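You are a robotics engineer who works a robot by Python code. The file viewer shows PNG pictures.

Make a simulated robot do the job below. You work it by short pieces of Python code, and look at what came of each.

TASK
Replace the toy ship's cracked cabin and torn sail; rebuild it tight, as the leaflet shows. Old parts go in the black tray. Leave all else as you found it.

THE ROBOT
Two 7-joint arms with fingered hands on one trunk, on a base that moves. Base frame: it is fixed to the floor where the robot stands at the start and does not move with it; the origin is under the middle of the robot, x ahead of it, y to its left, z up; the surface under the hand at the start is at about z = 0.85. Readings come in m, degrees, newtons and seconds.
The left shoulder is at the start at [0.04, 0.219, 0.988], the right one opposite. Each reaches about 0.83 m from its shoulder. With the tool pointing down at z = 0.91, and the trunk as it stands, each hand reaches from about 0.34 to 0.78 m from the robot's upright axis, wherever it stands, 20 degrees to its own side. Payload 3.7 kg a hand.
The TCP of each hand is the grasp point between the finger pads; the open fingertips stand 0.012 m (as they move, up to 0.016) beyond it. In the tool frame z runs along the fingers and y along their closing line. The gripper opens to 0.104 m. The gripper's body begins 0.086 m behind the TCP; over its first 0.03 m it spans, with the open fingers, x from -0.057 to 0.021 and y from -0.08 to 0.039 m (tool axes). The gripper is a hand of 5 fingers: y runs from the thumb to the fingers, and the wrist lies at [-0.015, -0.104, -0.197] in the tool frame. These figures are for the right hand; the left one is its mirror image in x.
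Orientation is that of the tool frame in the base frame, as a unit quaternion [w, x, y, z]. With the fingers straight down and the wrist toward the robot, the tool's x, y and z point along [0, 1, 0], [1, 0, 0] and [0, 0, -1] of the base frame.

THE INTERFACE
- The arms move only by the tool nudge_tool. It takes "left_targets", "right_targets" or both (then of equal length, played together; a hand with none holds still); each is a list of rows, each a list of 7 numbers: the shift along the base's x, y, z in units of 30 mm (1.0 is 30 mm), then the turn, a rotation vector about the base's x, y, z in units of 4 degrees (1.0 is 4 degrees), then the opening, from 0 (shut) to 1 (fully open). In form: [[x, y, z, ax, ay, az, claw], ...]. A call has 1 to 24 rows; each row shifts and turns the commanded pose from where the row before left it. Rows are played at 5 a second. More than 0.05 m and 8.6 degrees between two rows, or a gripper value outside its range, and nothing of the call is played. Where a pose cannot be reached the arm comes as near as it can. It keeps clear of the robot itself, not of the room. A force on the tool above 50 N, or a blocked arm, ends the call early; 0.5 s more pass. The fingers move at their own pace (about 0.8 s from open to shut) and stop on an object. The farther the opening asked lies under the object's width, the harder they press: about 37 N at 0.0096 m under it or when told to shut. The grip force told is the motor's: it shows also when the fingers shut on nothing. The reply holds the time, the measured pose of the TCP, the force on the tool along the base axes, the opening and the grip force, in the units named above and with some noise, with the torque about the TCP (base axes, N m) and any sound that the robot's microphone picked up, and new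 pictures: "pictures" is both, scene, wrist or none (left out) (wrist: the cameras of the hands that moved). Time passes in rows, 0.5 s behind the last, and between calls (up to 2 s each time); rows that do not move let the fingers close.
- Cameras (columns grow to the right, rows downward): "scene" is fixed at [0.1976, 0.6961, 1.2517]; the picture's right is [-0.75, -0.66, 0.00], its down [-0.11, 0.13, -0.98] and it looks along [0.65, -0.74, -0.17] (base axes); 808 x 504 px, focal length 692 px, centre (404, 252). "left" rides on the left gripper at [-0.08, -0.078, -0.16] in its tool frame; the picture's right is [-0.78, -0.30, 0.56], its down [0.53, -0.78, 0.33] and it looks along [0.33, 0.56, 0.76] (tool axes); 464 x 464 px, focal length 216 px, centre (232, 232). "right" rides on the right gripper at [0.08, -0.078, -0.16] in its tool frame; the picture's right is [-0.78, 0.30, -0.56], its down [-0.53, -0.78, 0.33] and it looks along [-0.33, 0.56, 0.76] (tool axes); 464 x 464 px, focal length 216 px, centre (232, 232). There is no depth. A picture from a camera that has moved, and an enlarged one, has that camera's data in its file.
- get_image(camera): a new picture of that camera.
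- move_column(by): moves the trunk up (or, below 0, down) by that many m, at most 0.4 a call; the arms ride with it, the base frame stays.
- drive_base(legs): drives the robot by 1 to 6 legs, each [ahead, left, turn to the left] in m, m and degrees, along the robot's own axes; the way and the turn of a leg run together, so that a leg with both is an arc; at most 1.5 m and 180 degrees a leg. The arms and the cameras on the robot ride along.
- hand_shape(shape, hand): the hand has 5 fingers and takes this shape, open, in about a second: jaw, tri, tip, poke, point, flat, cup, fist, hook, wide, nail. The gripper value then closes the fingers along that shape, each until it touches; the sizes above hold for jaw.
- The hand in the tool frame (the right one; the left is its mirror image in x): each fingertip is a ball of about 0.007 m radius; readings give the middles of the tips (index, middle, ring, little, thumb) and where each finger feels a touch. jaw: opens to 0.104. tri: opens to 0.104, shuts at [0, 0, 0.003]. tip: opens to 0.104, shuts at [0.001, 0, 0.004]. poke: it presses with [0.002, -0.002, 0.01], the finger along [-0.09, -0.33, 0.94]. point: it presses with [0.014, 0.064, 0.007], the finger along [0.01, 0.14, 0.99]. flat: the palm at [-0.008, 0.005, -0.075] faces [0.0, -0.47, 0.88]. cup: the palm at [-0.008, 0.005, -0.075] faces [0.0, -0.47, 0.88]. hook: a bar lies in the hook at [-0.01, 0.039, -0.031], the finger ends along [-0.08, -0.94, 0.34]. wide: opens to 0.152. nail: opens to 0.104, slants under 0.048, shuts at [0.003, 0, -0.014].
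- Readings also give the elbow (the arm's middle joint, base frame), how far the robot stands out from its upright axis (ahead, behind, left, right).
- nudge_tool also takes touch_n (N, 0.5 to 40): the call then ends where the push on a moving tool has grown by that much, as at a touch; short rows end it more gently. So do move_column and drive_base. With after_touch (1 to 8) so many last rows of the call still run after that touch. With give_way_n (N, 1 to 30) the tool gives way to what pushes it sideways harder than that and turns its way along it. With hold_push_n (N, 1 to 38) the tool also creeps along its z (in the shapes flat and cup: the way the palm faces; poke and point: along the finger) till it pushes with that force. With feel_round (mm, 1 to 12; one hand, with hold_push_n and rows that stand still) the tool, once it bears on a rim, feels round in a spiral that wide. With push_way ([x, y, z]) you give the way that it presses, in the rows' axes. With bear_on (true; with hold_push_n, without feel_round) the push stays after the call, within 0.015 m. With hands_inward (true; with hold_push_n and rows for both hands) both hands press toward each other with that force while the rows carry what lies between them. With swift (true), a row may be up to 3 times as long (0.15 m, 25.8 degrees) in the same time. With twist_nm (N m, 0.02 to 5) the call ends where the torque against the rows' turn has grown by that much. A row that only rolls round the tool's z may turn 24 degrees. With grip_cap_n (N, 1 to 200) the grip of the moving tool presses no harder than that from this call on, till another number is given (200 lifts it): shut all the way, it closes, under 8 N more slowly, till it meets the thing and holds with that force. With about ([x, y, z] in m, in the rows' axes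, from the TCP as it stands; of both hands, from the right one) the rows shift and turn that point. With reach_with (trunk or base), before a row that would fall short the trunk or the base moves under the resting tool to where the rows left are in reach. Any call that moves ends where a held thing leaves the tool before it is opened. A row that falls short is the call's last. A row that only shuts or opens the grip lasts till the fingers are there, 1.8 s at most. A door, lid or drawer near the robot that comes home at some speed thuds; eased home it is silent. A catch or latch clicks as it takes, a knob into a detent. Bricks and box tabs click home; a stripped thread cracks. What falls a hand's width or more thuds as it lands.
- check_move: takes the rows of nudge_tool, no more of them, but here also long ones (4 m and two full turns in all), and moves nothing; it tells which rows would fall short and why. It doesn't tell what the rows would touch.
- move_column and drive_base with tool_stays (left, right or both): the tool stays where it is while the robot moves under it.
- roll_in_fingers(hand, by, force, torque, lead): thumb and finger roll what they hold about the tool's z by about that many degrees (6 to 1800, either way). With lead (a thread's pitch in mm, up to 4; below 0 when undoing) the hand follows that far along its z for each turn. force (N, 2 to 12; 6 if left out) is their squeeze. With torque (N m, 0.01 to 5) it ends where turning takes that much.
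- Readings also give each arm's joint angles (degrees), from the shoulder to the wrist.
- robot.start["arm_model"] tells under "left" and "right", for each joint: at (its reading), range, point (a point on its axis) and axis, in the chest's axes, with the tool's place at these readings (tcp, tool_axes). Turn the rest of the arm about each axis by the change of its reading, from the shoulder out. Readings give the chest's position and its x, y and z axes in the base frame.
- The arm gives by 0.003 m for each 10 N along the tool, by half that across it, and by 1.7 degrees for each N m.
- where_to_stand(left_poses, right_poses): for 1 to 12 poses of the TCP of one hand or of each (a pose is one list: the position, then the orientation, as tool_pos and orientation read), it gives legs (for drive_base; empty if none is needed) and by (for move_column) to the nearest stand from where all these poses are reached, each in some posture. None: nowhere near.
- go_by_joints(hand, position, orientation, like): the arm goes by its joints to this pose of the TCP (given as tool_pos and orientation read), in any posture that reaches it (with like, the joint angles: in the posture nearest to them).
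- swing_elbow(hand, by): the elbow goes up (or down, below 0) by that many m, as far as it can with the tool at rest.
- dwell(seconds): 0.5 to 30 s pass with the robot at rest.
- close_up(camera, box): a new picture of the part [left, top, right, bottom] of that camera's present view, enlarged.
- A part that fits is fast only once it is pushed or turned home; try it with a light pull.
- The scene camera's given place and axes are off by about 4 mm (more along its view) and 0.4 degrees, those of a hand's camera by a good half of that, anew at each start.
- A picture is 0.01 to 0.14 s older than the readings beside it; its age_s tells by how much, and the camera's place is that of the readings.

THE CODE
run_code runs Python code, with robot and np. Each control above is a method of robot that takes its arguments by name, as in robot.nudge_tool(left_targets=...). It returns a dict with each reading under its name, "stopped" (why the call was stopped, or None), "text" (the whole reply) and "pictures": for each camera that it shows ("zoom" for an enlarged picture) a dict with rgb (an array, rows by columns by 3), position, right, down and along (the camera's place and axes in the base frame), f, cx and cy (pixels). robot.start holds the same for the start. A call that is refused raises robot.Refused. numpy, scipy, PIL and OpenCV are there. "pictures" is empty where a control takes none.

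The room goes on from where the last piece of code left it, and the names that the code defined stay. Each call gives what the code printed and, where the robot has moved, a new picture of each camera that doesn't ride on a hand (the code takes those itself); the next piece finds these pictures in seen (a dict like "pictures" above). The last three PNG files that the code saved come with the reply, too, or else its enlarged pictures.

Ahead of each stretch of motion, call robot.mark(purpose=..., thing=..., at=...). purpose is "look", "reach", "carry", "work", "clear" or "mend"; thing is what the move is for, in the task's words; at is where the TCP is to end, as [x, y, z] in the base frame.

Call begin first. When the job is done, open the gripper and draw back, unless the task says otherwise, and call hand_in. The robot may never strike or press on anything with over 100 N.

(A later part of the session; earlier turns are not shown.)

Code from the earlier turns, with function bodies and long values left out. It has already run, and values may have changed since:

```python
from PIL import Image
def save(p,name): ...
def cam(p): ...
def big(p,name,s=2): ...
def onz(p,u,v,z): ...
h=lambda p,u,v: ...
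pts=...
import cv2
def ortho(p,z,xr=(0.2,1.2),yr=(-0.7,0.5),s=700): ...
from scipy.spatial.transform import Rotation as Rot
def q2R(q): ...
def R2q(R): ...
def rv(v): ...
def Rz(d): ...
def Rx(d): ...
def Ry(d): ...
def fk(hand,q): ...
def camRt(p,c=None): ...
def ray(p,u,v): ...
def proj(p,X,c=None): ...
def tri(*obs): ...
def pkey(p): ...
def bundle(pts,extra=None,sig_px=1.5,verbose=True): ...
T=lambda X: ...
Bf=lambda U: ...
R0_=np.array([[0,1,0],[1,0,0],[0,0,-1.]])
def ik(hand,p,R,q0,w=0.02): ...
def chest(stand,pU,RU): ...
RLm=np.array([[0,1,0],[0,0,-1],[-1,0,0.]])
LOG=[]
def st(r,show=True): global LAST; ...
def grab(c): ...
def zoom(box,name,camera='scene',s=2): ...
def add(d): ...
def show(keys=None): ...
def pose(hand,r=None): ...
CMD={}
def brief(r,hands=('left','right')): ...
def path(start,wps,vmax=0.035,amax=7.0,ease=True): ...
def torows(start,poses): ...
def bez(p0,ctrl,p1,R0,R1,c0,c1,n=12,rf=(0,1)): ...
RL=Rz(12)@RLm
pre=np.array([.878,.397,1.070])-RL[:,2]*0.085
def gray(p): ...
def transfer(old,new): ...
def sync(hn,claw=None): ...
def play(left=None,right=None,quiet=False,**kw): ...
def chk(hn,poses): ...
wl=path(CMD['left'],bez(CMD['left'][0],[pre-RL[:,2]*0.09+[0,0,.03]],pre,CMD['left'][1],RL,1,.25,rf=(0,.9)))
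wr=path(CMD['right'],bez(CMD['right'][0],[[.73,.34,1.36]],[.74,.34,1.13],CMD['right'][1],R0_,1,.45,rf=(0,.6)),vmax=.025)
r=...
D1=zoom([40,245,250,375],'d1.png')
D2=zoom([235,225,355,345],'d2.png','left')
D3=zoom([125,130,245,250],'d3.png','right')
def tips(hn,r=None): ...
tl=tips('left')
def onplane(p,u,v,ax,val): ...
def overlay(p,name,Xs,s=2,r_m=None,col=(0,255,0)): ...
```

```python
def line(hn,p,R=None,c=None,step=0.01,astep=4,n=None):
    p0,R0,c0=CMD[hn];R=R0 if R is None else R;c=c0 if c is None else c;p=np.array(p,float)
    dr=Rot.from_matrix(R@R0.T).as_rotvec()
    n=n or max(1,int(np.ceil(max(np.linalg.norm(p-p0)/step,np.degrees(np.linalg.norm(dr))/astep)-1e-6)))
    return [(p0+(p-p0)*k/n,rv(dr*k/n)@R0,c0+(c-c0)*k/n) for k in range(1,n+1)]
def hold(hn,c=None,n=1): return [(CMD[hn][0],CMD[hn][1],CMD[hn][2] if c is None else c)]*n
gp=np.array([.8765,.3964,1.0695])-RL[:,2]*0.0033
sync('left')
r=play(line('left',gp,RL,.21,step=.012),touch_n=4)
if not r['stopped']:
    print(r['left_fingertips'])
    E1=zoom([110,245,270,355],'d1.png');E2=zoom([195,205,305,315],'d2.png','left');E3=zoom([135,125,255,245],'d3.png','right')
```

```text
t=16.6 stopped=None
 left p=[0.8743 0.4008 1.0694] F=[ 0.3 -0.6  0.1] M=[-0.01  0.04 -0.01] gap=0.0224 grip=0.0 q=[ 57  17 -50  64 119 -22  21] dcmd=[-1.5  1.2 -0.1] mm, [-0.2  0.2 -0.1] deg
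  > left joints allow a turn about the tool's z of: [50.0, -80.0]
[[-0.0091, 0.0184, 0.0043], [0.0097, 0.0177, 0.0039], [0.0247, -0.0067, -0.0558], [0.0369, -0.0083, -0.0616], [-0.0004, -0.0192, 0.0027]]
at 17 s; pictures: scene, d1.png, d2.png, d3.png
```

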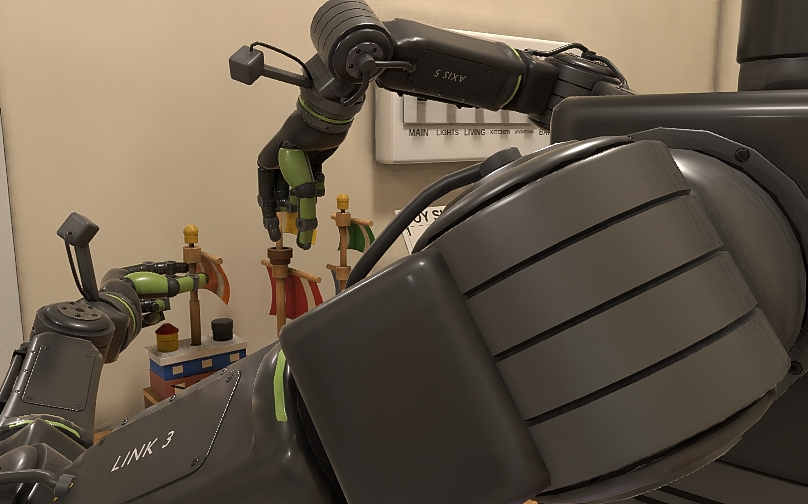

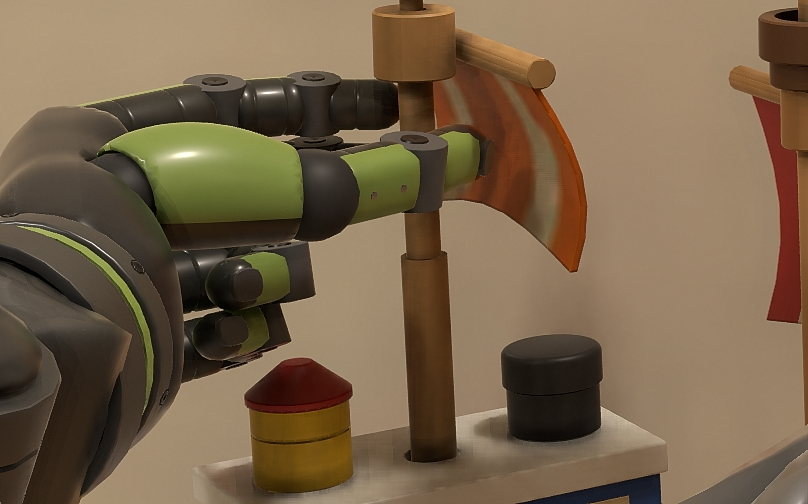

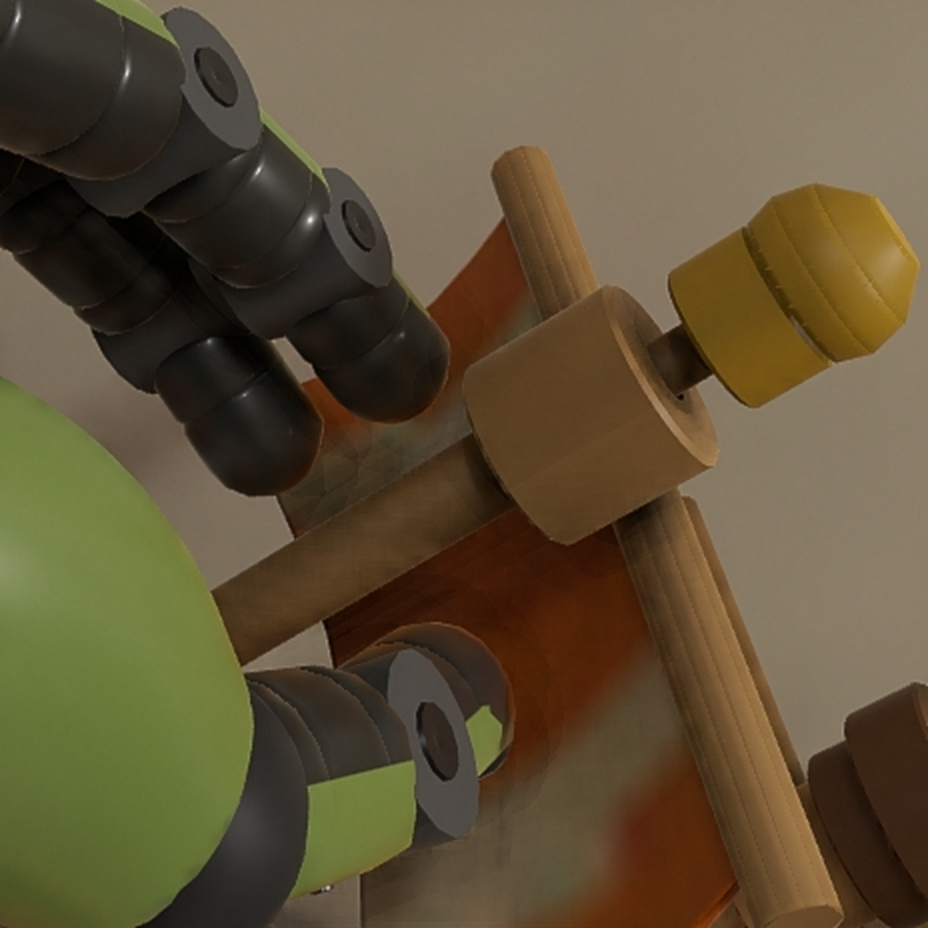

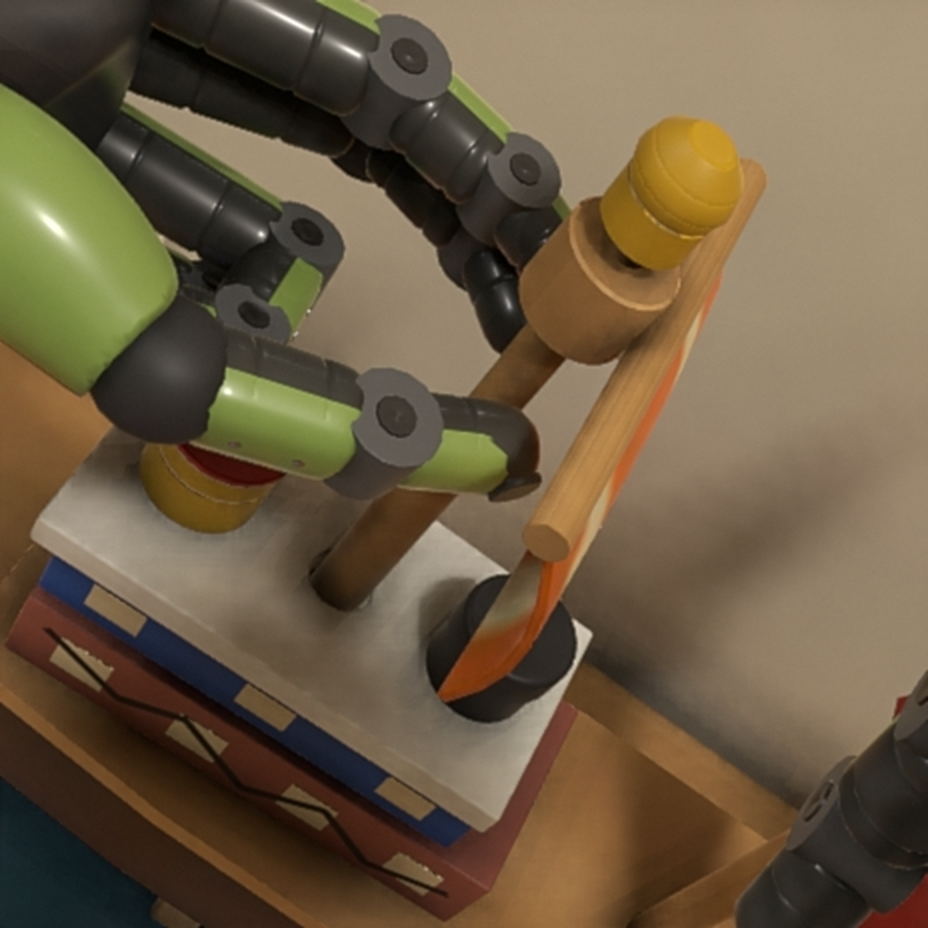

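```python
ps=[]
for i in range(6):
    rr=robot.get_image(camera='left');ps.append(np.r_[rr['pictures']['left']['position'],rr['pictures']['left']['along']])
print(np.array(ps),rr.keys())
print(LAST['left_tool_pos'],LAST['left_orientation'],LAST['right_tool_pos'],LOG[-2]['right_tool_pos'])
print(np.array(LAST['left_tool_pos'])+q2R(LAST['left_orientation'])@[-.08,-.078,-.16])
```

```text
[[ 0.8484  0.4002  1.1511  0.5797 -0.7424 -0.336 ]
 [ 0.8484  0.4002  1.1511  0.5797 -0.7424 -0.336 ]
 [ 0.8484  0.4002  1.1511  0.5797 -0.7424 -0.336 ]
 [ 0.8484  0.4002  1.1511  0.5797 -0.7424 -0.336 ]
 [ 0.8484  0.4002  1.1511  0.5797 -0.7424 -0.336 ]
 [ 0.8484  0.4002  1.1511  0.5797 -0.7424 -0.336 ]] dict_keys(['stopped', 'text', 'taken', 'pictures'])
[0.9306, 0.2429, 1.0694] [0.508, 0.49, 0.509, -0.493] [0.7882, 0.2058, 1.1317] [0.7883, 0.206, 1.1318]
[0.8475 0.4003 1.1494]
at 17 s; pictures: none, as the robot has not moved
```

```python
def aim(hn,p,R=None):
    """shift CMD bookkeeping so that commanded steps are taken from the measured pose"""
    sync(hn)
sync('left')
w=line('left',gp,RL,.17,n=1);w+=[(gp,RL,0.0)]*3
r=play(w,grip_cap_n=15);print(r['left_fingertips'])
MAST_G=pose('left');MAST_GC=[x.copy() if hasattr(x,'copy') else x for x in CMD['left']]
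E2=zoom([195,205,305,315],'d2.png','left');E1=zoom([110,245,270,355],'d1.png')
MAST_REF=E2
```

```text
t=18.4 stopped=None
 left p=[0.8756 0.3981 1.0705] F=[-1.3 -0.2  1.2] M=[-0.04  0.04 -0.02] gap=0.0027 grip=14.7 q=[ 57  16 -50  63 119 -22  21] dcmd=[-0.2 -1.5  1. ] mm, [-0.1 -0.1  0.1] deg
  > left_mean force: [-0.22, 0.17, 0.04]
  > left_touch: [[-0.0097, 0.003, 0.0047], [0.0088, 0.003, 0.0035], -, -, [0.0, -0.0055, 0.0025]]
  > right_mean force: [0.09, -0.38, -0.08]
  > left joints allow a turn about the tool's z of: [40.0, -80.0]
[[-0.0094, 0.0061, 0.004], [0.0069, 0.0082, 0.0041], [0.0252, -0.0072, -0.0608], [0.0369, -0.0066, -0.0672], [0.0, -0.011, 0.0031]]
at 18 s; pictures: scene, d2.png, d1.png
```

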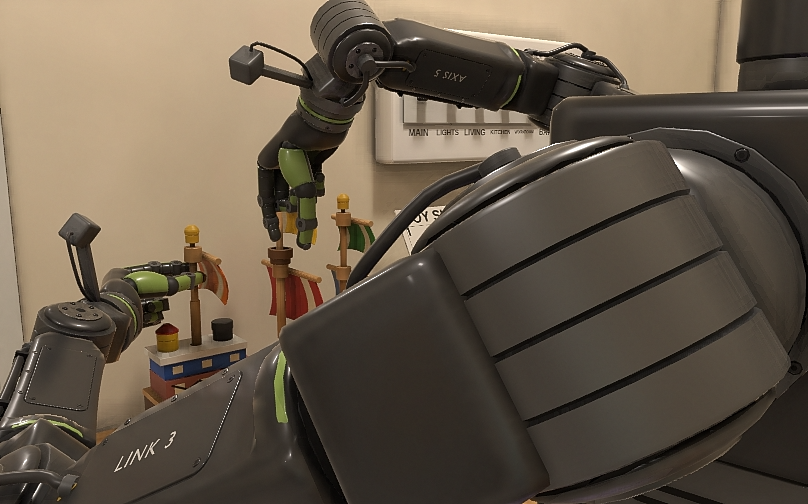

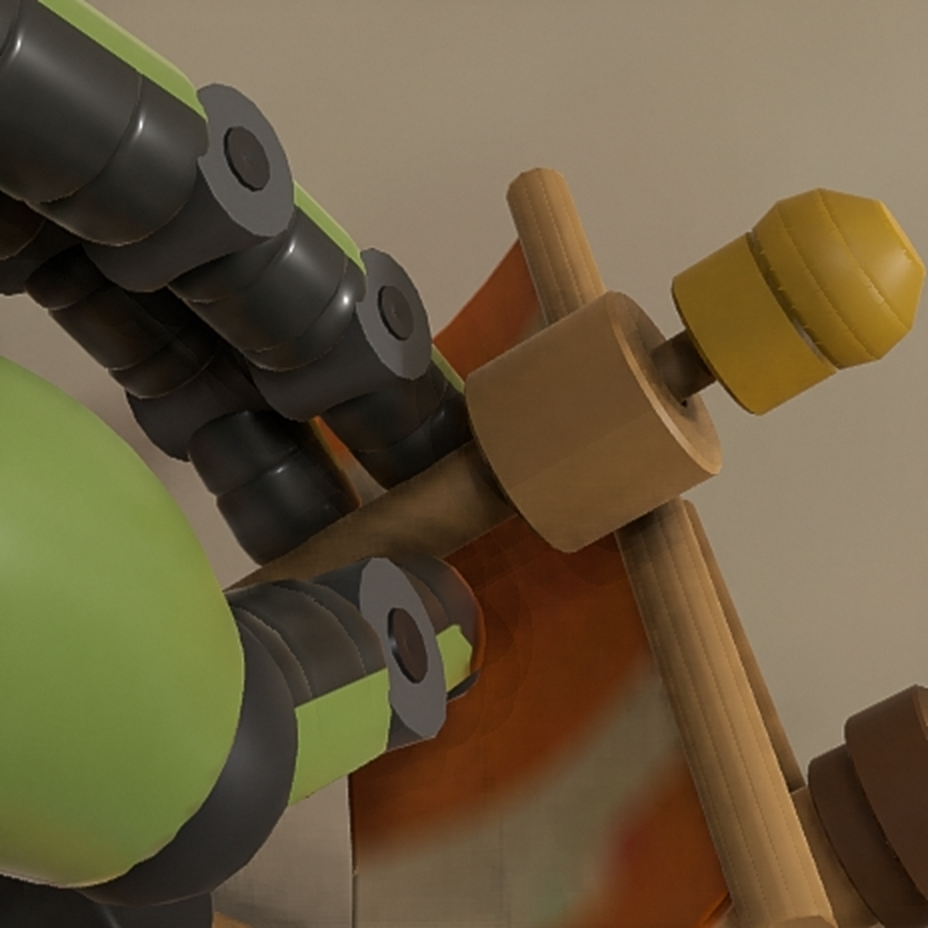

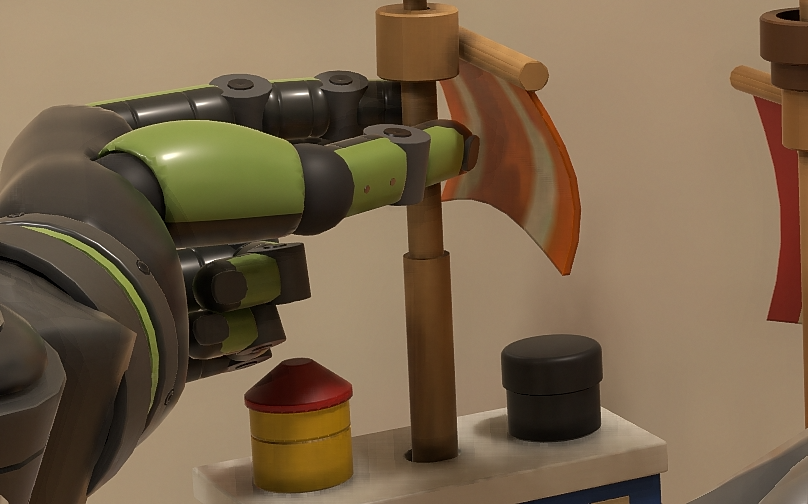

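```python
robot.mark(purpose='work',thing='rear mast: pull it out of the ship',at=[float(x) for x in Bf(gp+[0,0,.09])])
r=play(line('left',CMD['left'][0]+[0,0,.012],step=.002),touch_n=6)
E1=zoom([110,245,290,425],'d1.png');E3=zoom([135,125,255,245],'d3.png','right')
```

```text
t=20.0 stopped=None
 left p=[0.8765 0.3988 1.0831] F=[-0.   0.2 -0.2] M=[0.03 0.02 0.01] gap=0.0028 grip=15.4 q=[ 58  17 -51  64 118 -22  24] dcmd=[ 0.7 -0.9  1.6] mm, [-0.1 -0.  -0.1] deg
  > left_touch: [[-0.0087, 0.0031, 0.0033], [0.0098, 0.0032, 0.0035], -, -, [0.0, -0.0058, 0.0029]]
  > left joints allow a turn about the tool's z of: [50.0, -80.0]
at 20 s; pictures: scene, d1.png, d3.png
```

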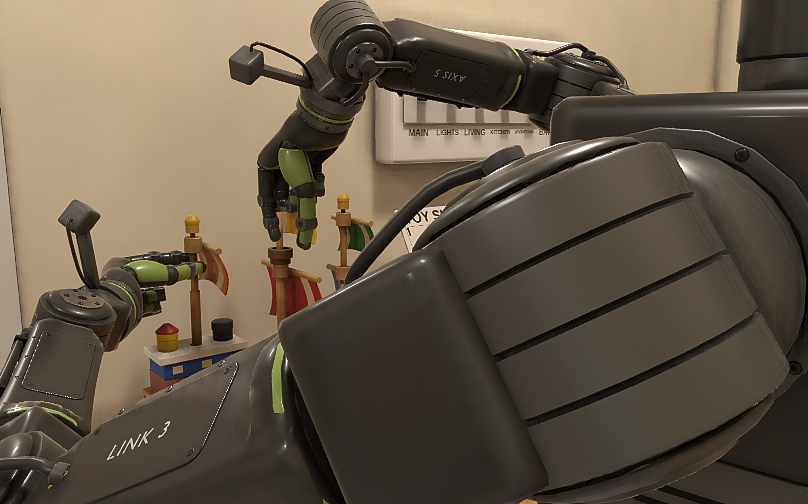

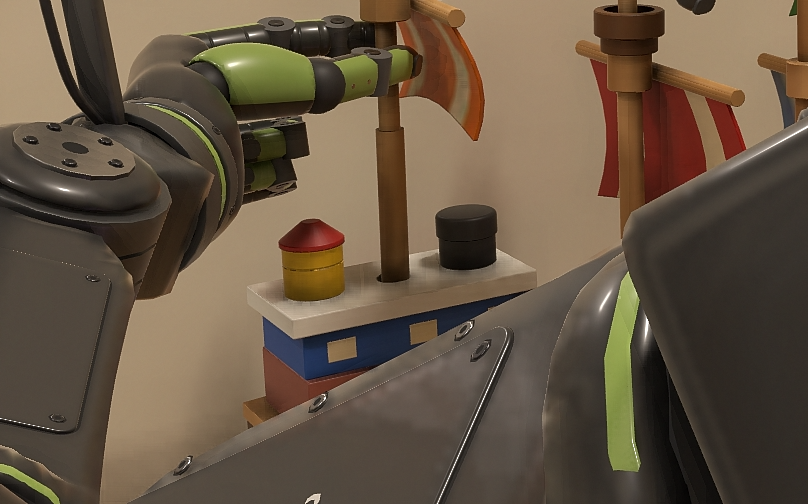

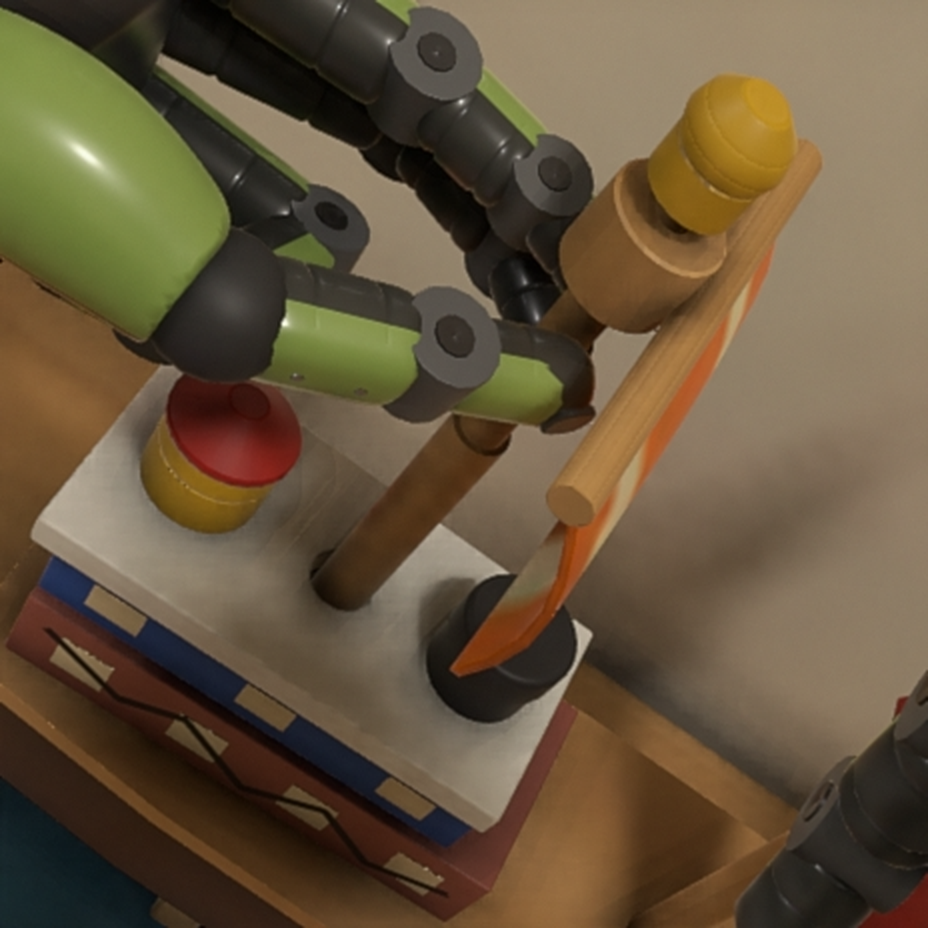

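```python
r=play(line('left',CMD['left'][0]+[-.0003,.0005,.08],step=.008),touch_n=6)
E1=zoom([110,160,290,380],'d1.png');E3=zoom([135,100,285,250],'d3.png','right');big(grab('left'),'L.png')
```

```text
t=23.6 stopped=None
 left p=[0.8763 0.3984 1.1633] F=[ 0.3 -0.2 -0.3] M=[-0.05  0.04  0.03] gap=0.0022 grip=14.9 q=[ 71  22 -62  69 116 -17  41] dcmd=[ 0.8 -1.7  1.8] mm, [-0.  -0.2 -0.1] deg
  > left_touch: [[-0.0078, 0.003, 0.0038], [0.0099, 0.0031, 0.0031], -, -, [0.0001, -0.0065, 0.0027]]
  > left joints allow a turn about the tool's z of: [60.0, -80.0]
at 24 s; pictures: scene, d1.png, d3.png, L.png
```

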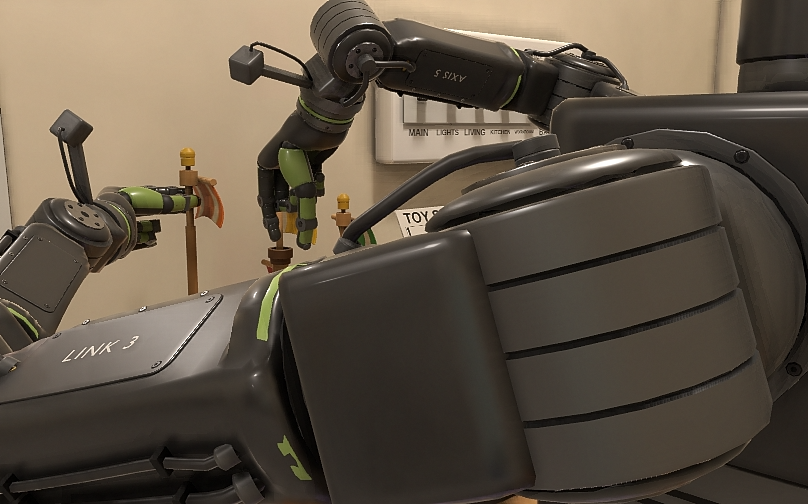

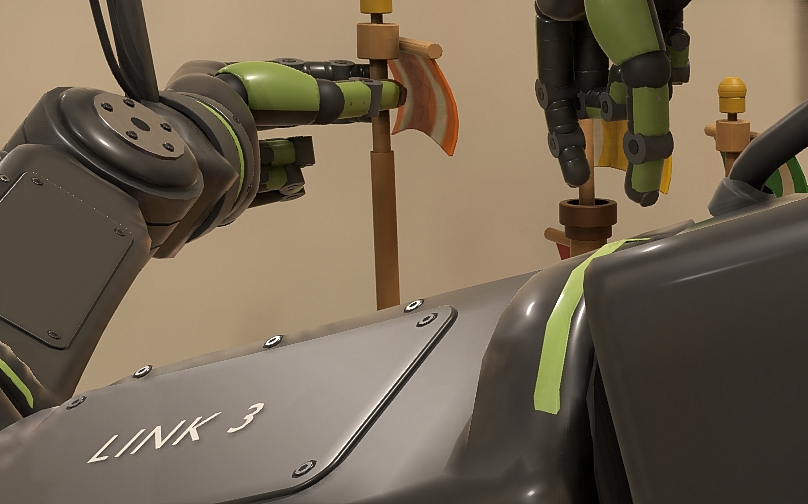

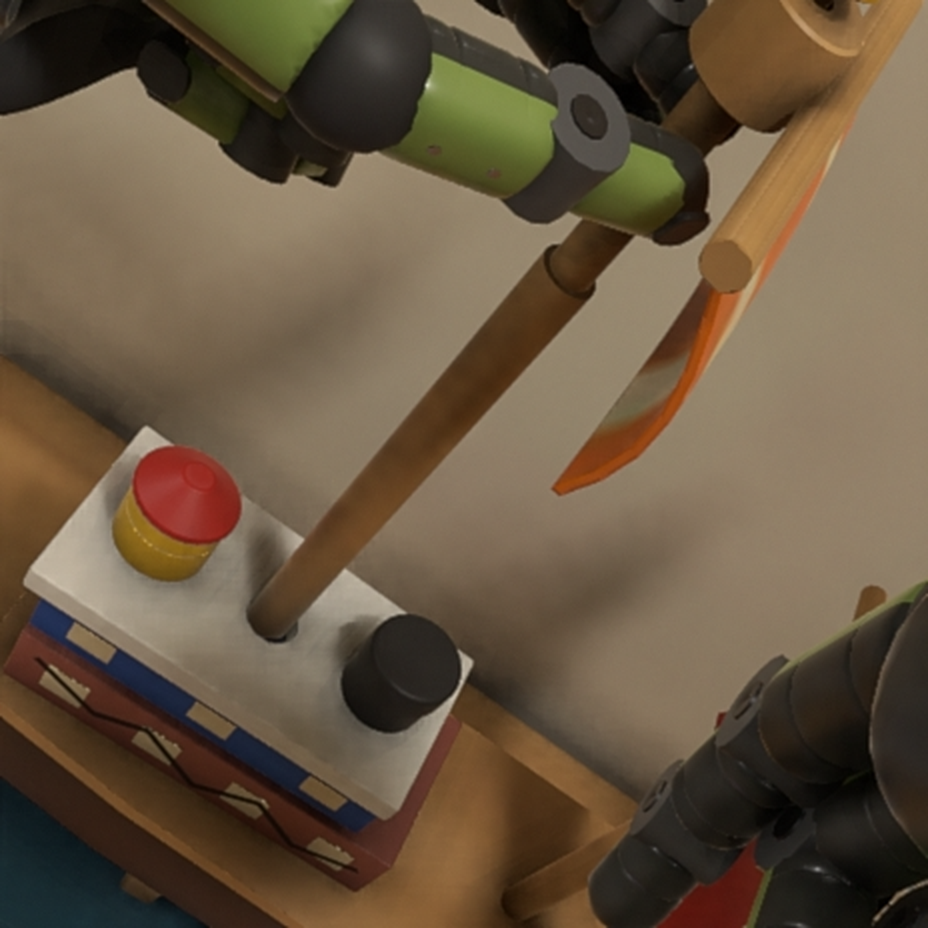

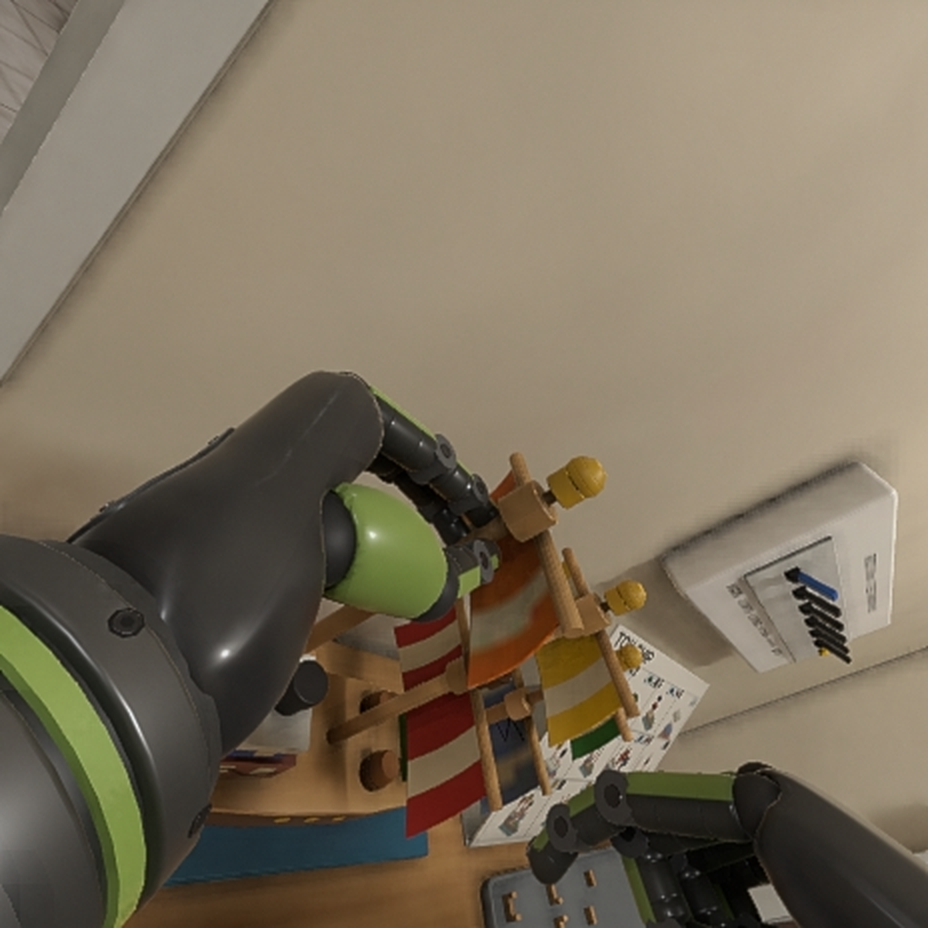

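```python
r=play(line('left',CMD['left'][0]+[0,0,.025],step=.0125))
E3=zoom([150,160,230,240],'d3.png','right');E2=zoom([195,205,305,315],'d2.png','left')
```

```text
t=25.1 stopped=None
 left p=[0.8755 0.3986 1.1868] F=[ 0.5 -0.1 -1. ] M=[0.03 0.01 0.03] gap=0.0022 grip=15.2 q=[ 75  23 -65  70 115 -17  46] dcmd=[-0.  -1.5  0.3] mm, [-0.  -0.2 -0.1] deg
  > left_touch: [[-0.007, 0.0032, 0.0036], [0.0103, 0.0034, 0.0029], -, -, [-0.0002, -0.0059, 0.0029]]
  > left joints allow a turn about the tool's z of: [60.0, -80.0]
at 25 s; pictures: scene, d3.png, d2.png
```

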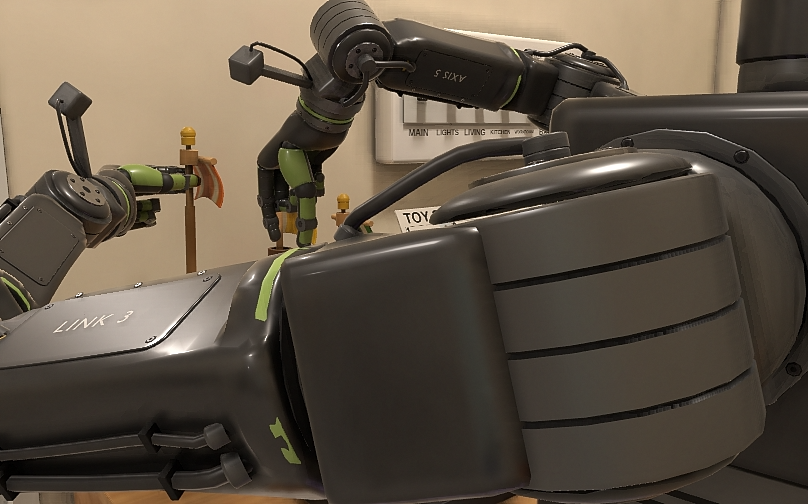

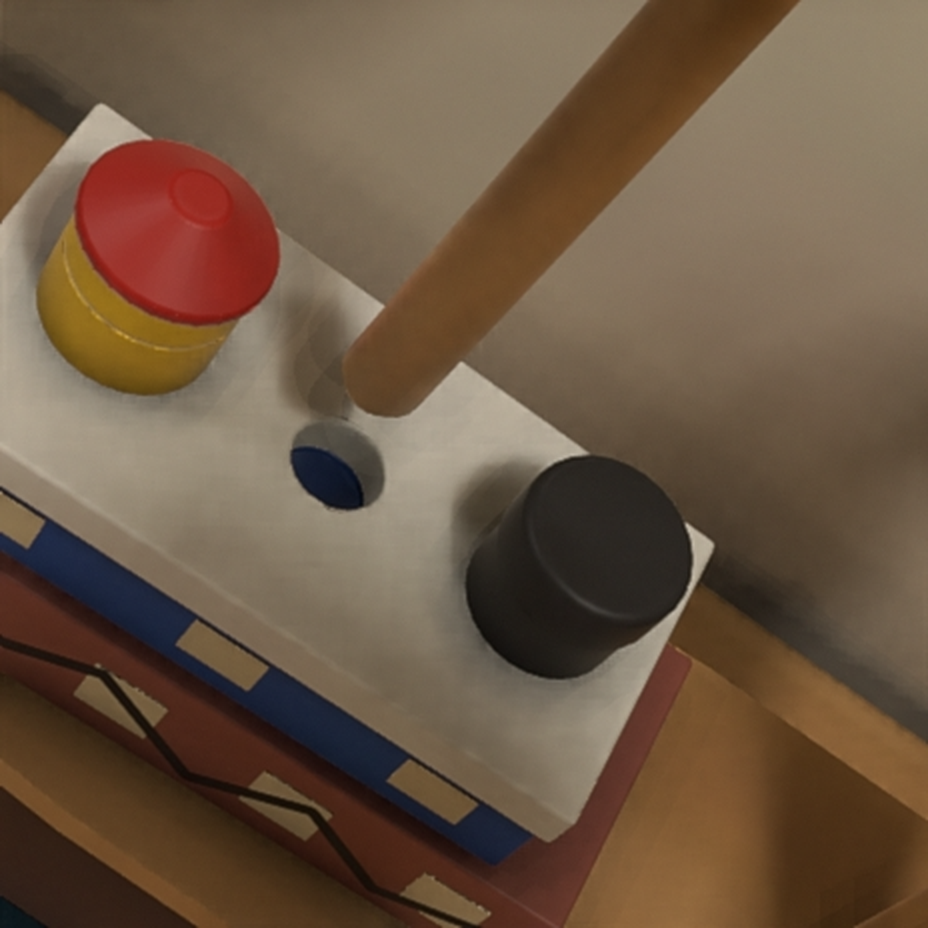

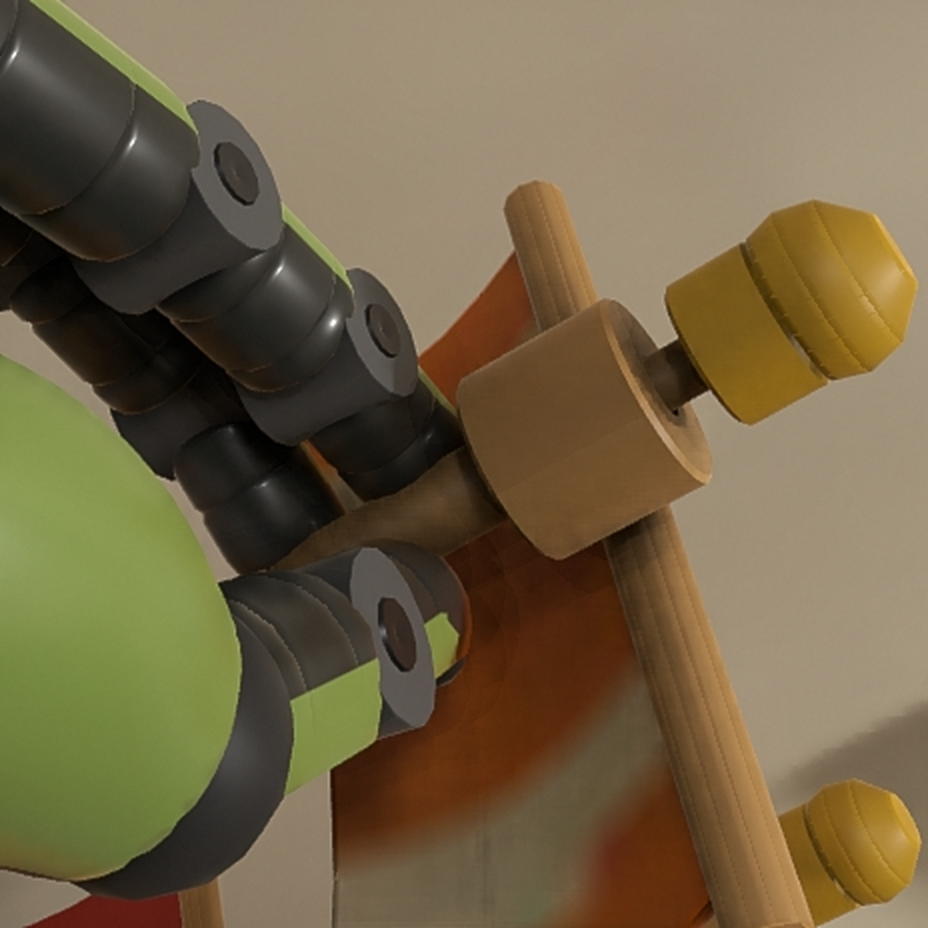

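```python
print('foot',onplane(E3,383/2,384/2,0,.8763),'hole',onplane(E3,338/2,465/2,2,.9857))
add({'miz hole':[h(E3,338,465)],'lantern top':[h(E3,201,197)],'funnel top':[h(E3,609,540)],'roof c far-stern':[h(E3,102,103)],'roof c far-bow':[h(E3,714,543)],'roof c near-bow':[h(E3,574,822)]})
P,SD=bundle(pts,verbose=False);show(['lantern top','funnel top','miz hole'])
MAST_OUT=pose('left');MAST_OUTC=list(CMD['left'])
p0=CMD['left'][0];RLh=Rz(28)@RLm
wl=path(CMD['left'],bez(p0,[p0+[0,0.0,.055],[.85,.60,1.24]],[.71,.665,1.06],CMD['left'][1],RLh,0,0,n=24,rf=(.2,1)),vmax=.025)
lan=T(P['lantern top'])
print([ (round(float(np.linalg.norm(w[0][:2]-lan[:2])),3),round(float(w[0][2]-.184),3)) for w in wl[:8]])
sync('right')
wr=hold('right',n=9)+path(CMD['right'],bez(CMD['right'][0],[[.85,.43,1.13]],[lan[0],lan[1],1.05],CMD['right'][1],R0_,.45,.42),vmax=.022)
print(len(wl),len(wr));chk('left',wl);chk('right',wr)
```

```text
foot [0.8763 0.3996 1.0072] hole [0.8759 0.3974 0.9857]
lantern top            [0.8766 0.4325 1.0178] [1.9 1.1 1. ] [0.2, 0.4, 0.5, 0.2, 0.5, 0.3]
funnel top             [0.8757 0.3625 1.0089] [1.9 1.2 1. ] [0.3, 1.6, 0.5, 1.0, 0.6, 0.4]
miz hole               [0.8762 0.3977 0.9858] [1.9 1.2 1.1] [0.8, 1.1, 0.3, 0.3, 0.5, 0.5]
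[(0.029, 1.014), (0.013, 1.027), (0.013, 1.033), (0.034, 1.034), (0.056, 1.032), (0.077, 1.028), (0.098, 1.023), (0.119, 1.015)]
19 20
left 19 rows: every row is in reach
right 20 rows: every row is in reach
at 25 s; pictures: scene
```

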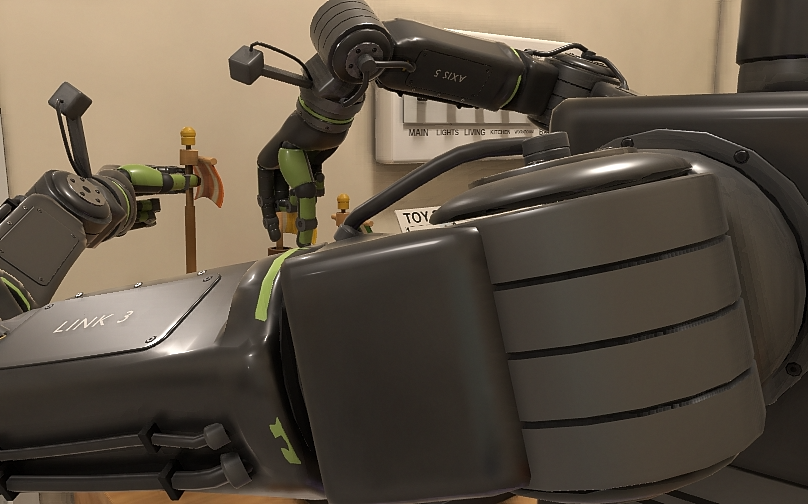

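```python
robot.mark(purpose='reach',thing='lantern on the cabin roof (left hand holds the rear mast aside)',at=[float(x) for x in Bf([lan[0],lan[1],1.003])])
r=play(wl,wr)
F1=zoom([110,245,290,425],'d1.png');F3=zoom([170,195,310,335],'d3.png','right');big(grab('left'),'L.png')
```

```text
t=30.3 stopped=None
 left p=[0.7099 0.6634 1.061 ] F=[ 0.9  0.2 -0.5] M=[ 0.   -0.02 -0.02] gap=0.0012 grip=15.2 q=[ 22  58 -23  98 136 -19  16] dcmd=[-0.1 -1.6  1. ] mm, [ 0.2 -0.3 -0.3] deg
 right p=[0.8758 0.4321 1.0498] F=[-0.5 -0.4  0. ] M=[ 0.01 -0.02 -0.01] gap=0.0437 grip=0.1 q=[  98    2  -93   50 -114   75 -117] dcmd=[-0.9 -0.3 -0.2] mm, [0.  0.  0.2] deg
  > left_touch: [[-0.0084, 0.0019, 0.0048], [0.0091, 0.003, 0.0033], -, -, [-0.001, -0.0056, 0.0026]]
  > left joints allow a turn about the tool's z of: [110.0, -150.0]
  > right joints allow a turn about the tool's z of: [30.0, -40.0]
at 30 s; pictures: scene, d1.png, d3.png, L.png
```

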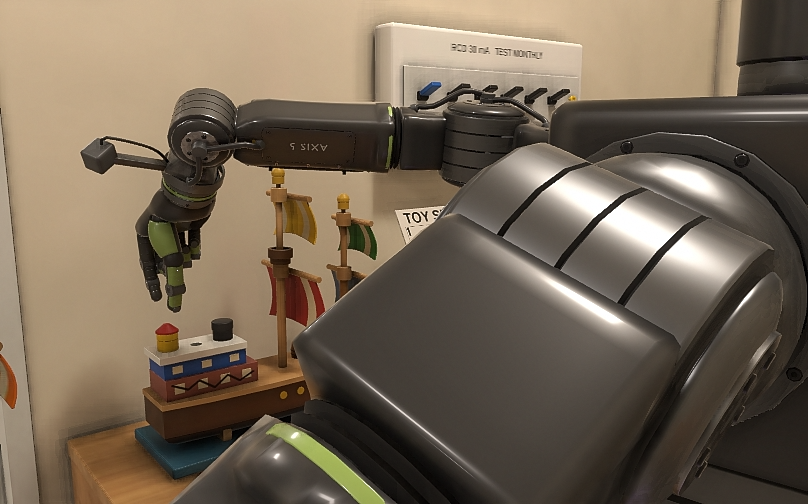

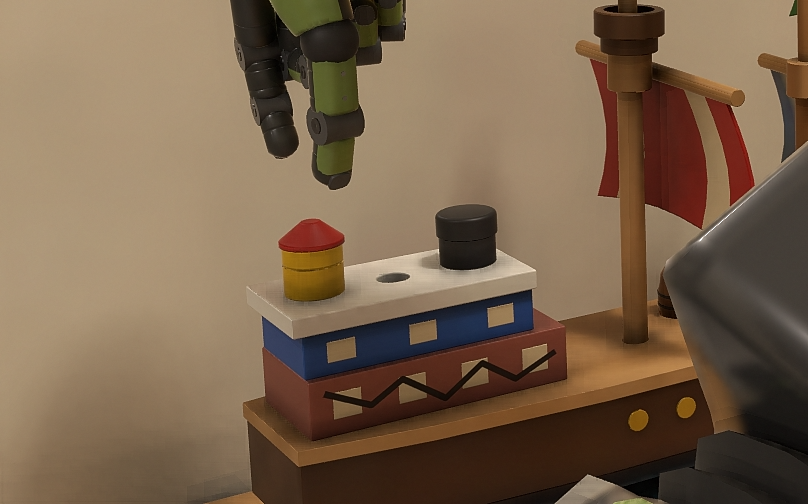

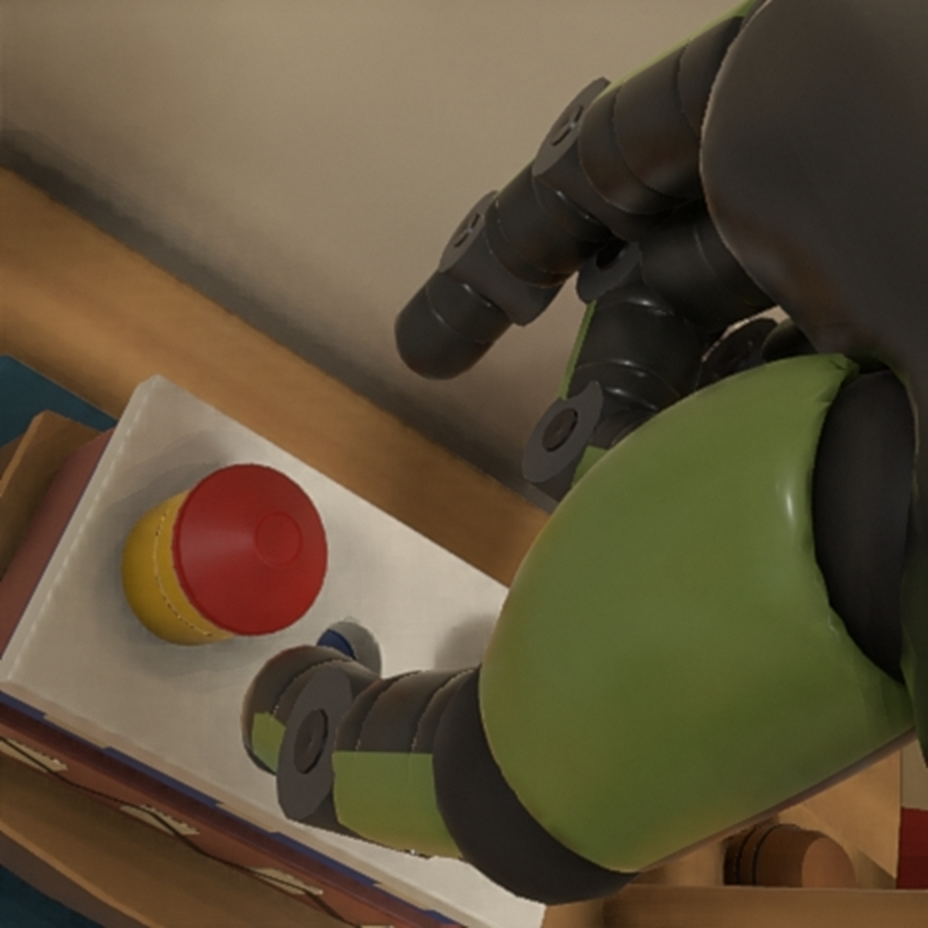

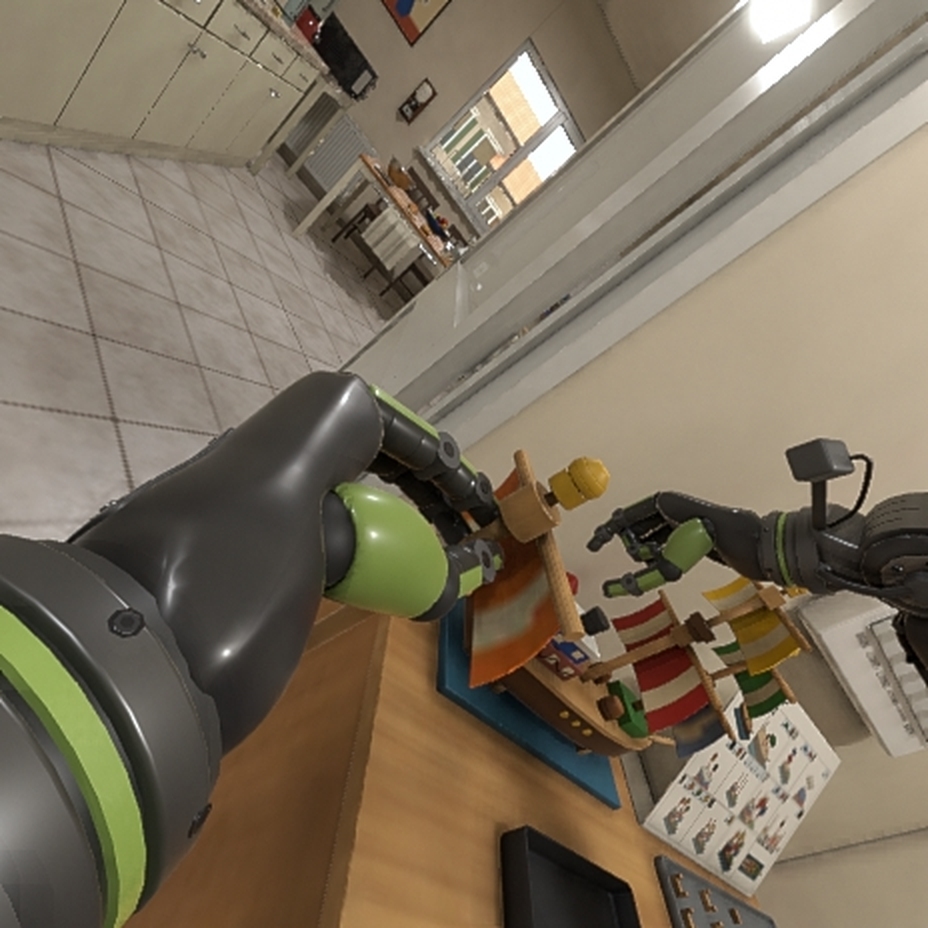

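```python
add({'lantern top':[h(F3,278,538)],'roof c far-stern':[h(F3,156,376)],'miz hole':[(F1,393,277)]})
P,SD=bundle(pts);show(['lantern top','funnel top','miz hole','roof c far-stern'])
tr=tips('right');overlay(F3,'d3.png',tr[[0,4]],2,.007);overlay(F1,'d1.png',tr[[0,4]],1,.007)
print(LAST['right_fingertips'],LAST['left_fingertips'])
E2=zoom([195,205,305,315],'d2.png','left')
```

```text
scene [1.9837 0.8031 5.9775] [-0.2489  0.2209 -0.0528] sd [2.2693 2.6747 1.8744] [0.1772 0.1186 0.1062]
left [-0.9881  1.8593 -0.159 ] [-0.1258 -0.0546 -0.1244] sd [0.9433 1.4314 1.3394] [0.1244 0.1147 0.1101]
right [ 0.2702 -0.4475 -1.079 ] [-0.1794 -0.0722  0.1014] sd [1.0576 1.5525 1.18  ] [0.1014 0.1138 0.0688]
rms 0.580494421217225
lantern top            [0.8767 0.4325 1.0178] [1.8 1.  1. ] [0.2, 0.4, 0.5, 0.2, 0.5, 0.3, 0.1]
funnel top             [0.8757 0.3625 1.0089] [1.8 1.1 1. ] [0.3, 1.6, 0.5, 1.0, 0.6, 0.4]
miz hole               [0.8763 0.3977 0.9858] [1.9 1.1 1. ] [0.7, 1.2, 0.3, 0.3, 0.5, 0.5, 0.3]
roof c far-stern       [0.9051 0.4517 0.9857] [1.9 1.1 1.1] [0.4, 0.3, 0.5, 0.3, 0.3, 0.1, 0.3]
[[0.0003, 0.029, 0.004], [-0.0086, -0.0045, -0.0472], [-0.0252, -0.008, -0.0548], [-0.0361, -0.0081, -0.0618], [-0.0005, -0.0296, 0.0024]] [[-0.009, 0.0057, 0.0035], [0.0088, 0.0063, 0.0036], [0.0248, -0.0039, -0.0664], [0.0367, -0.0054, -0.0709], [-0.0009, -0.0103, 0.003]]
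at 30 s; pictures: d3.png, d1.png, d2.png
```

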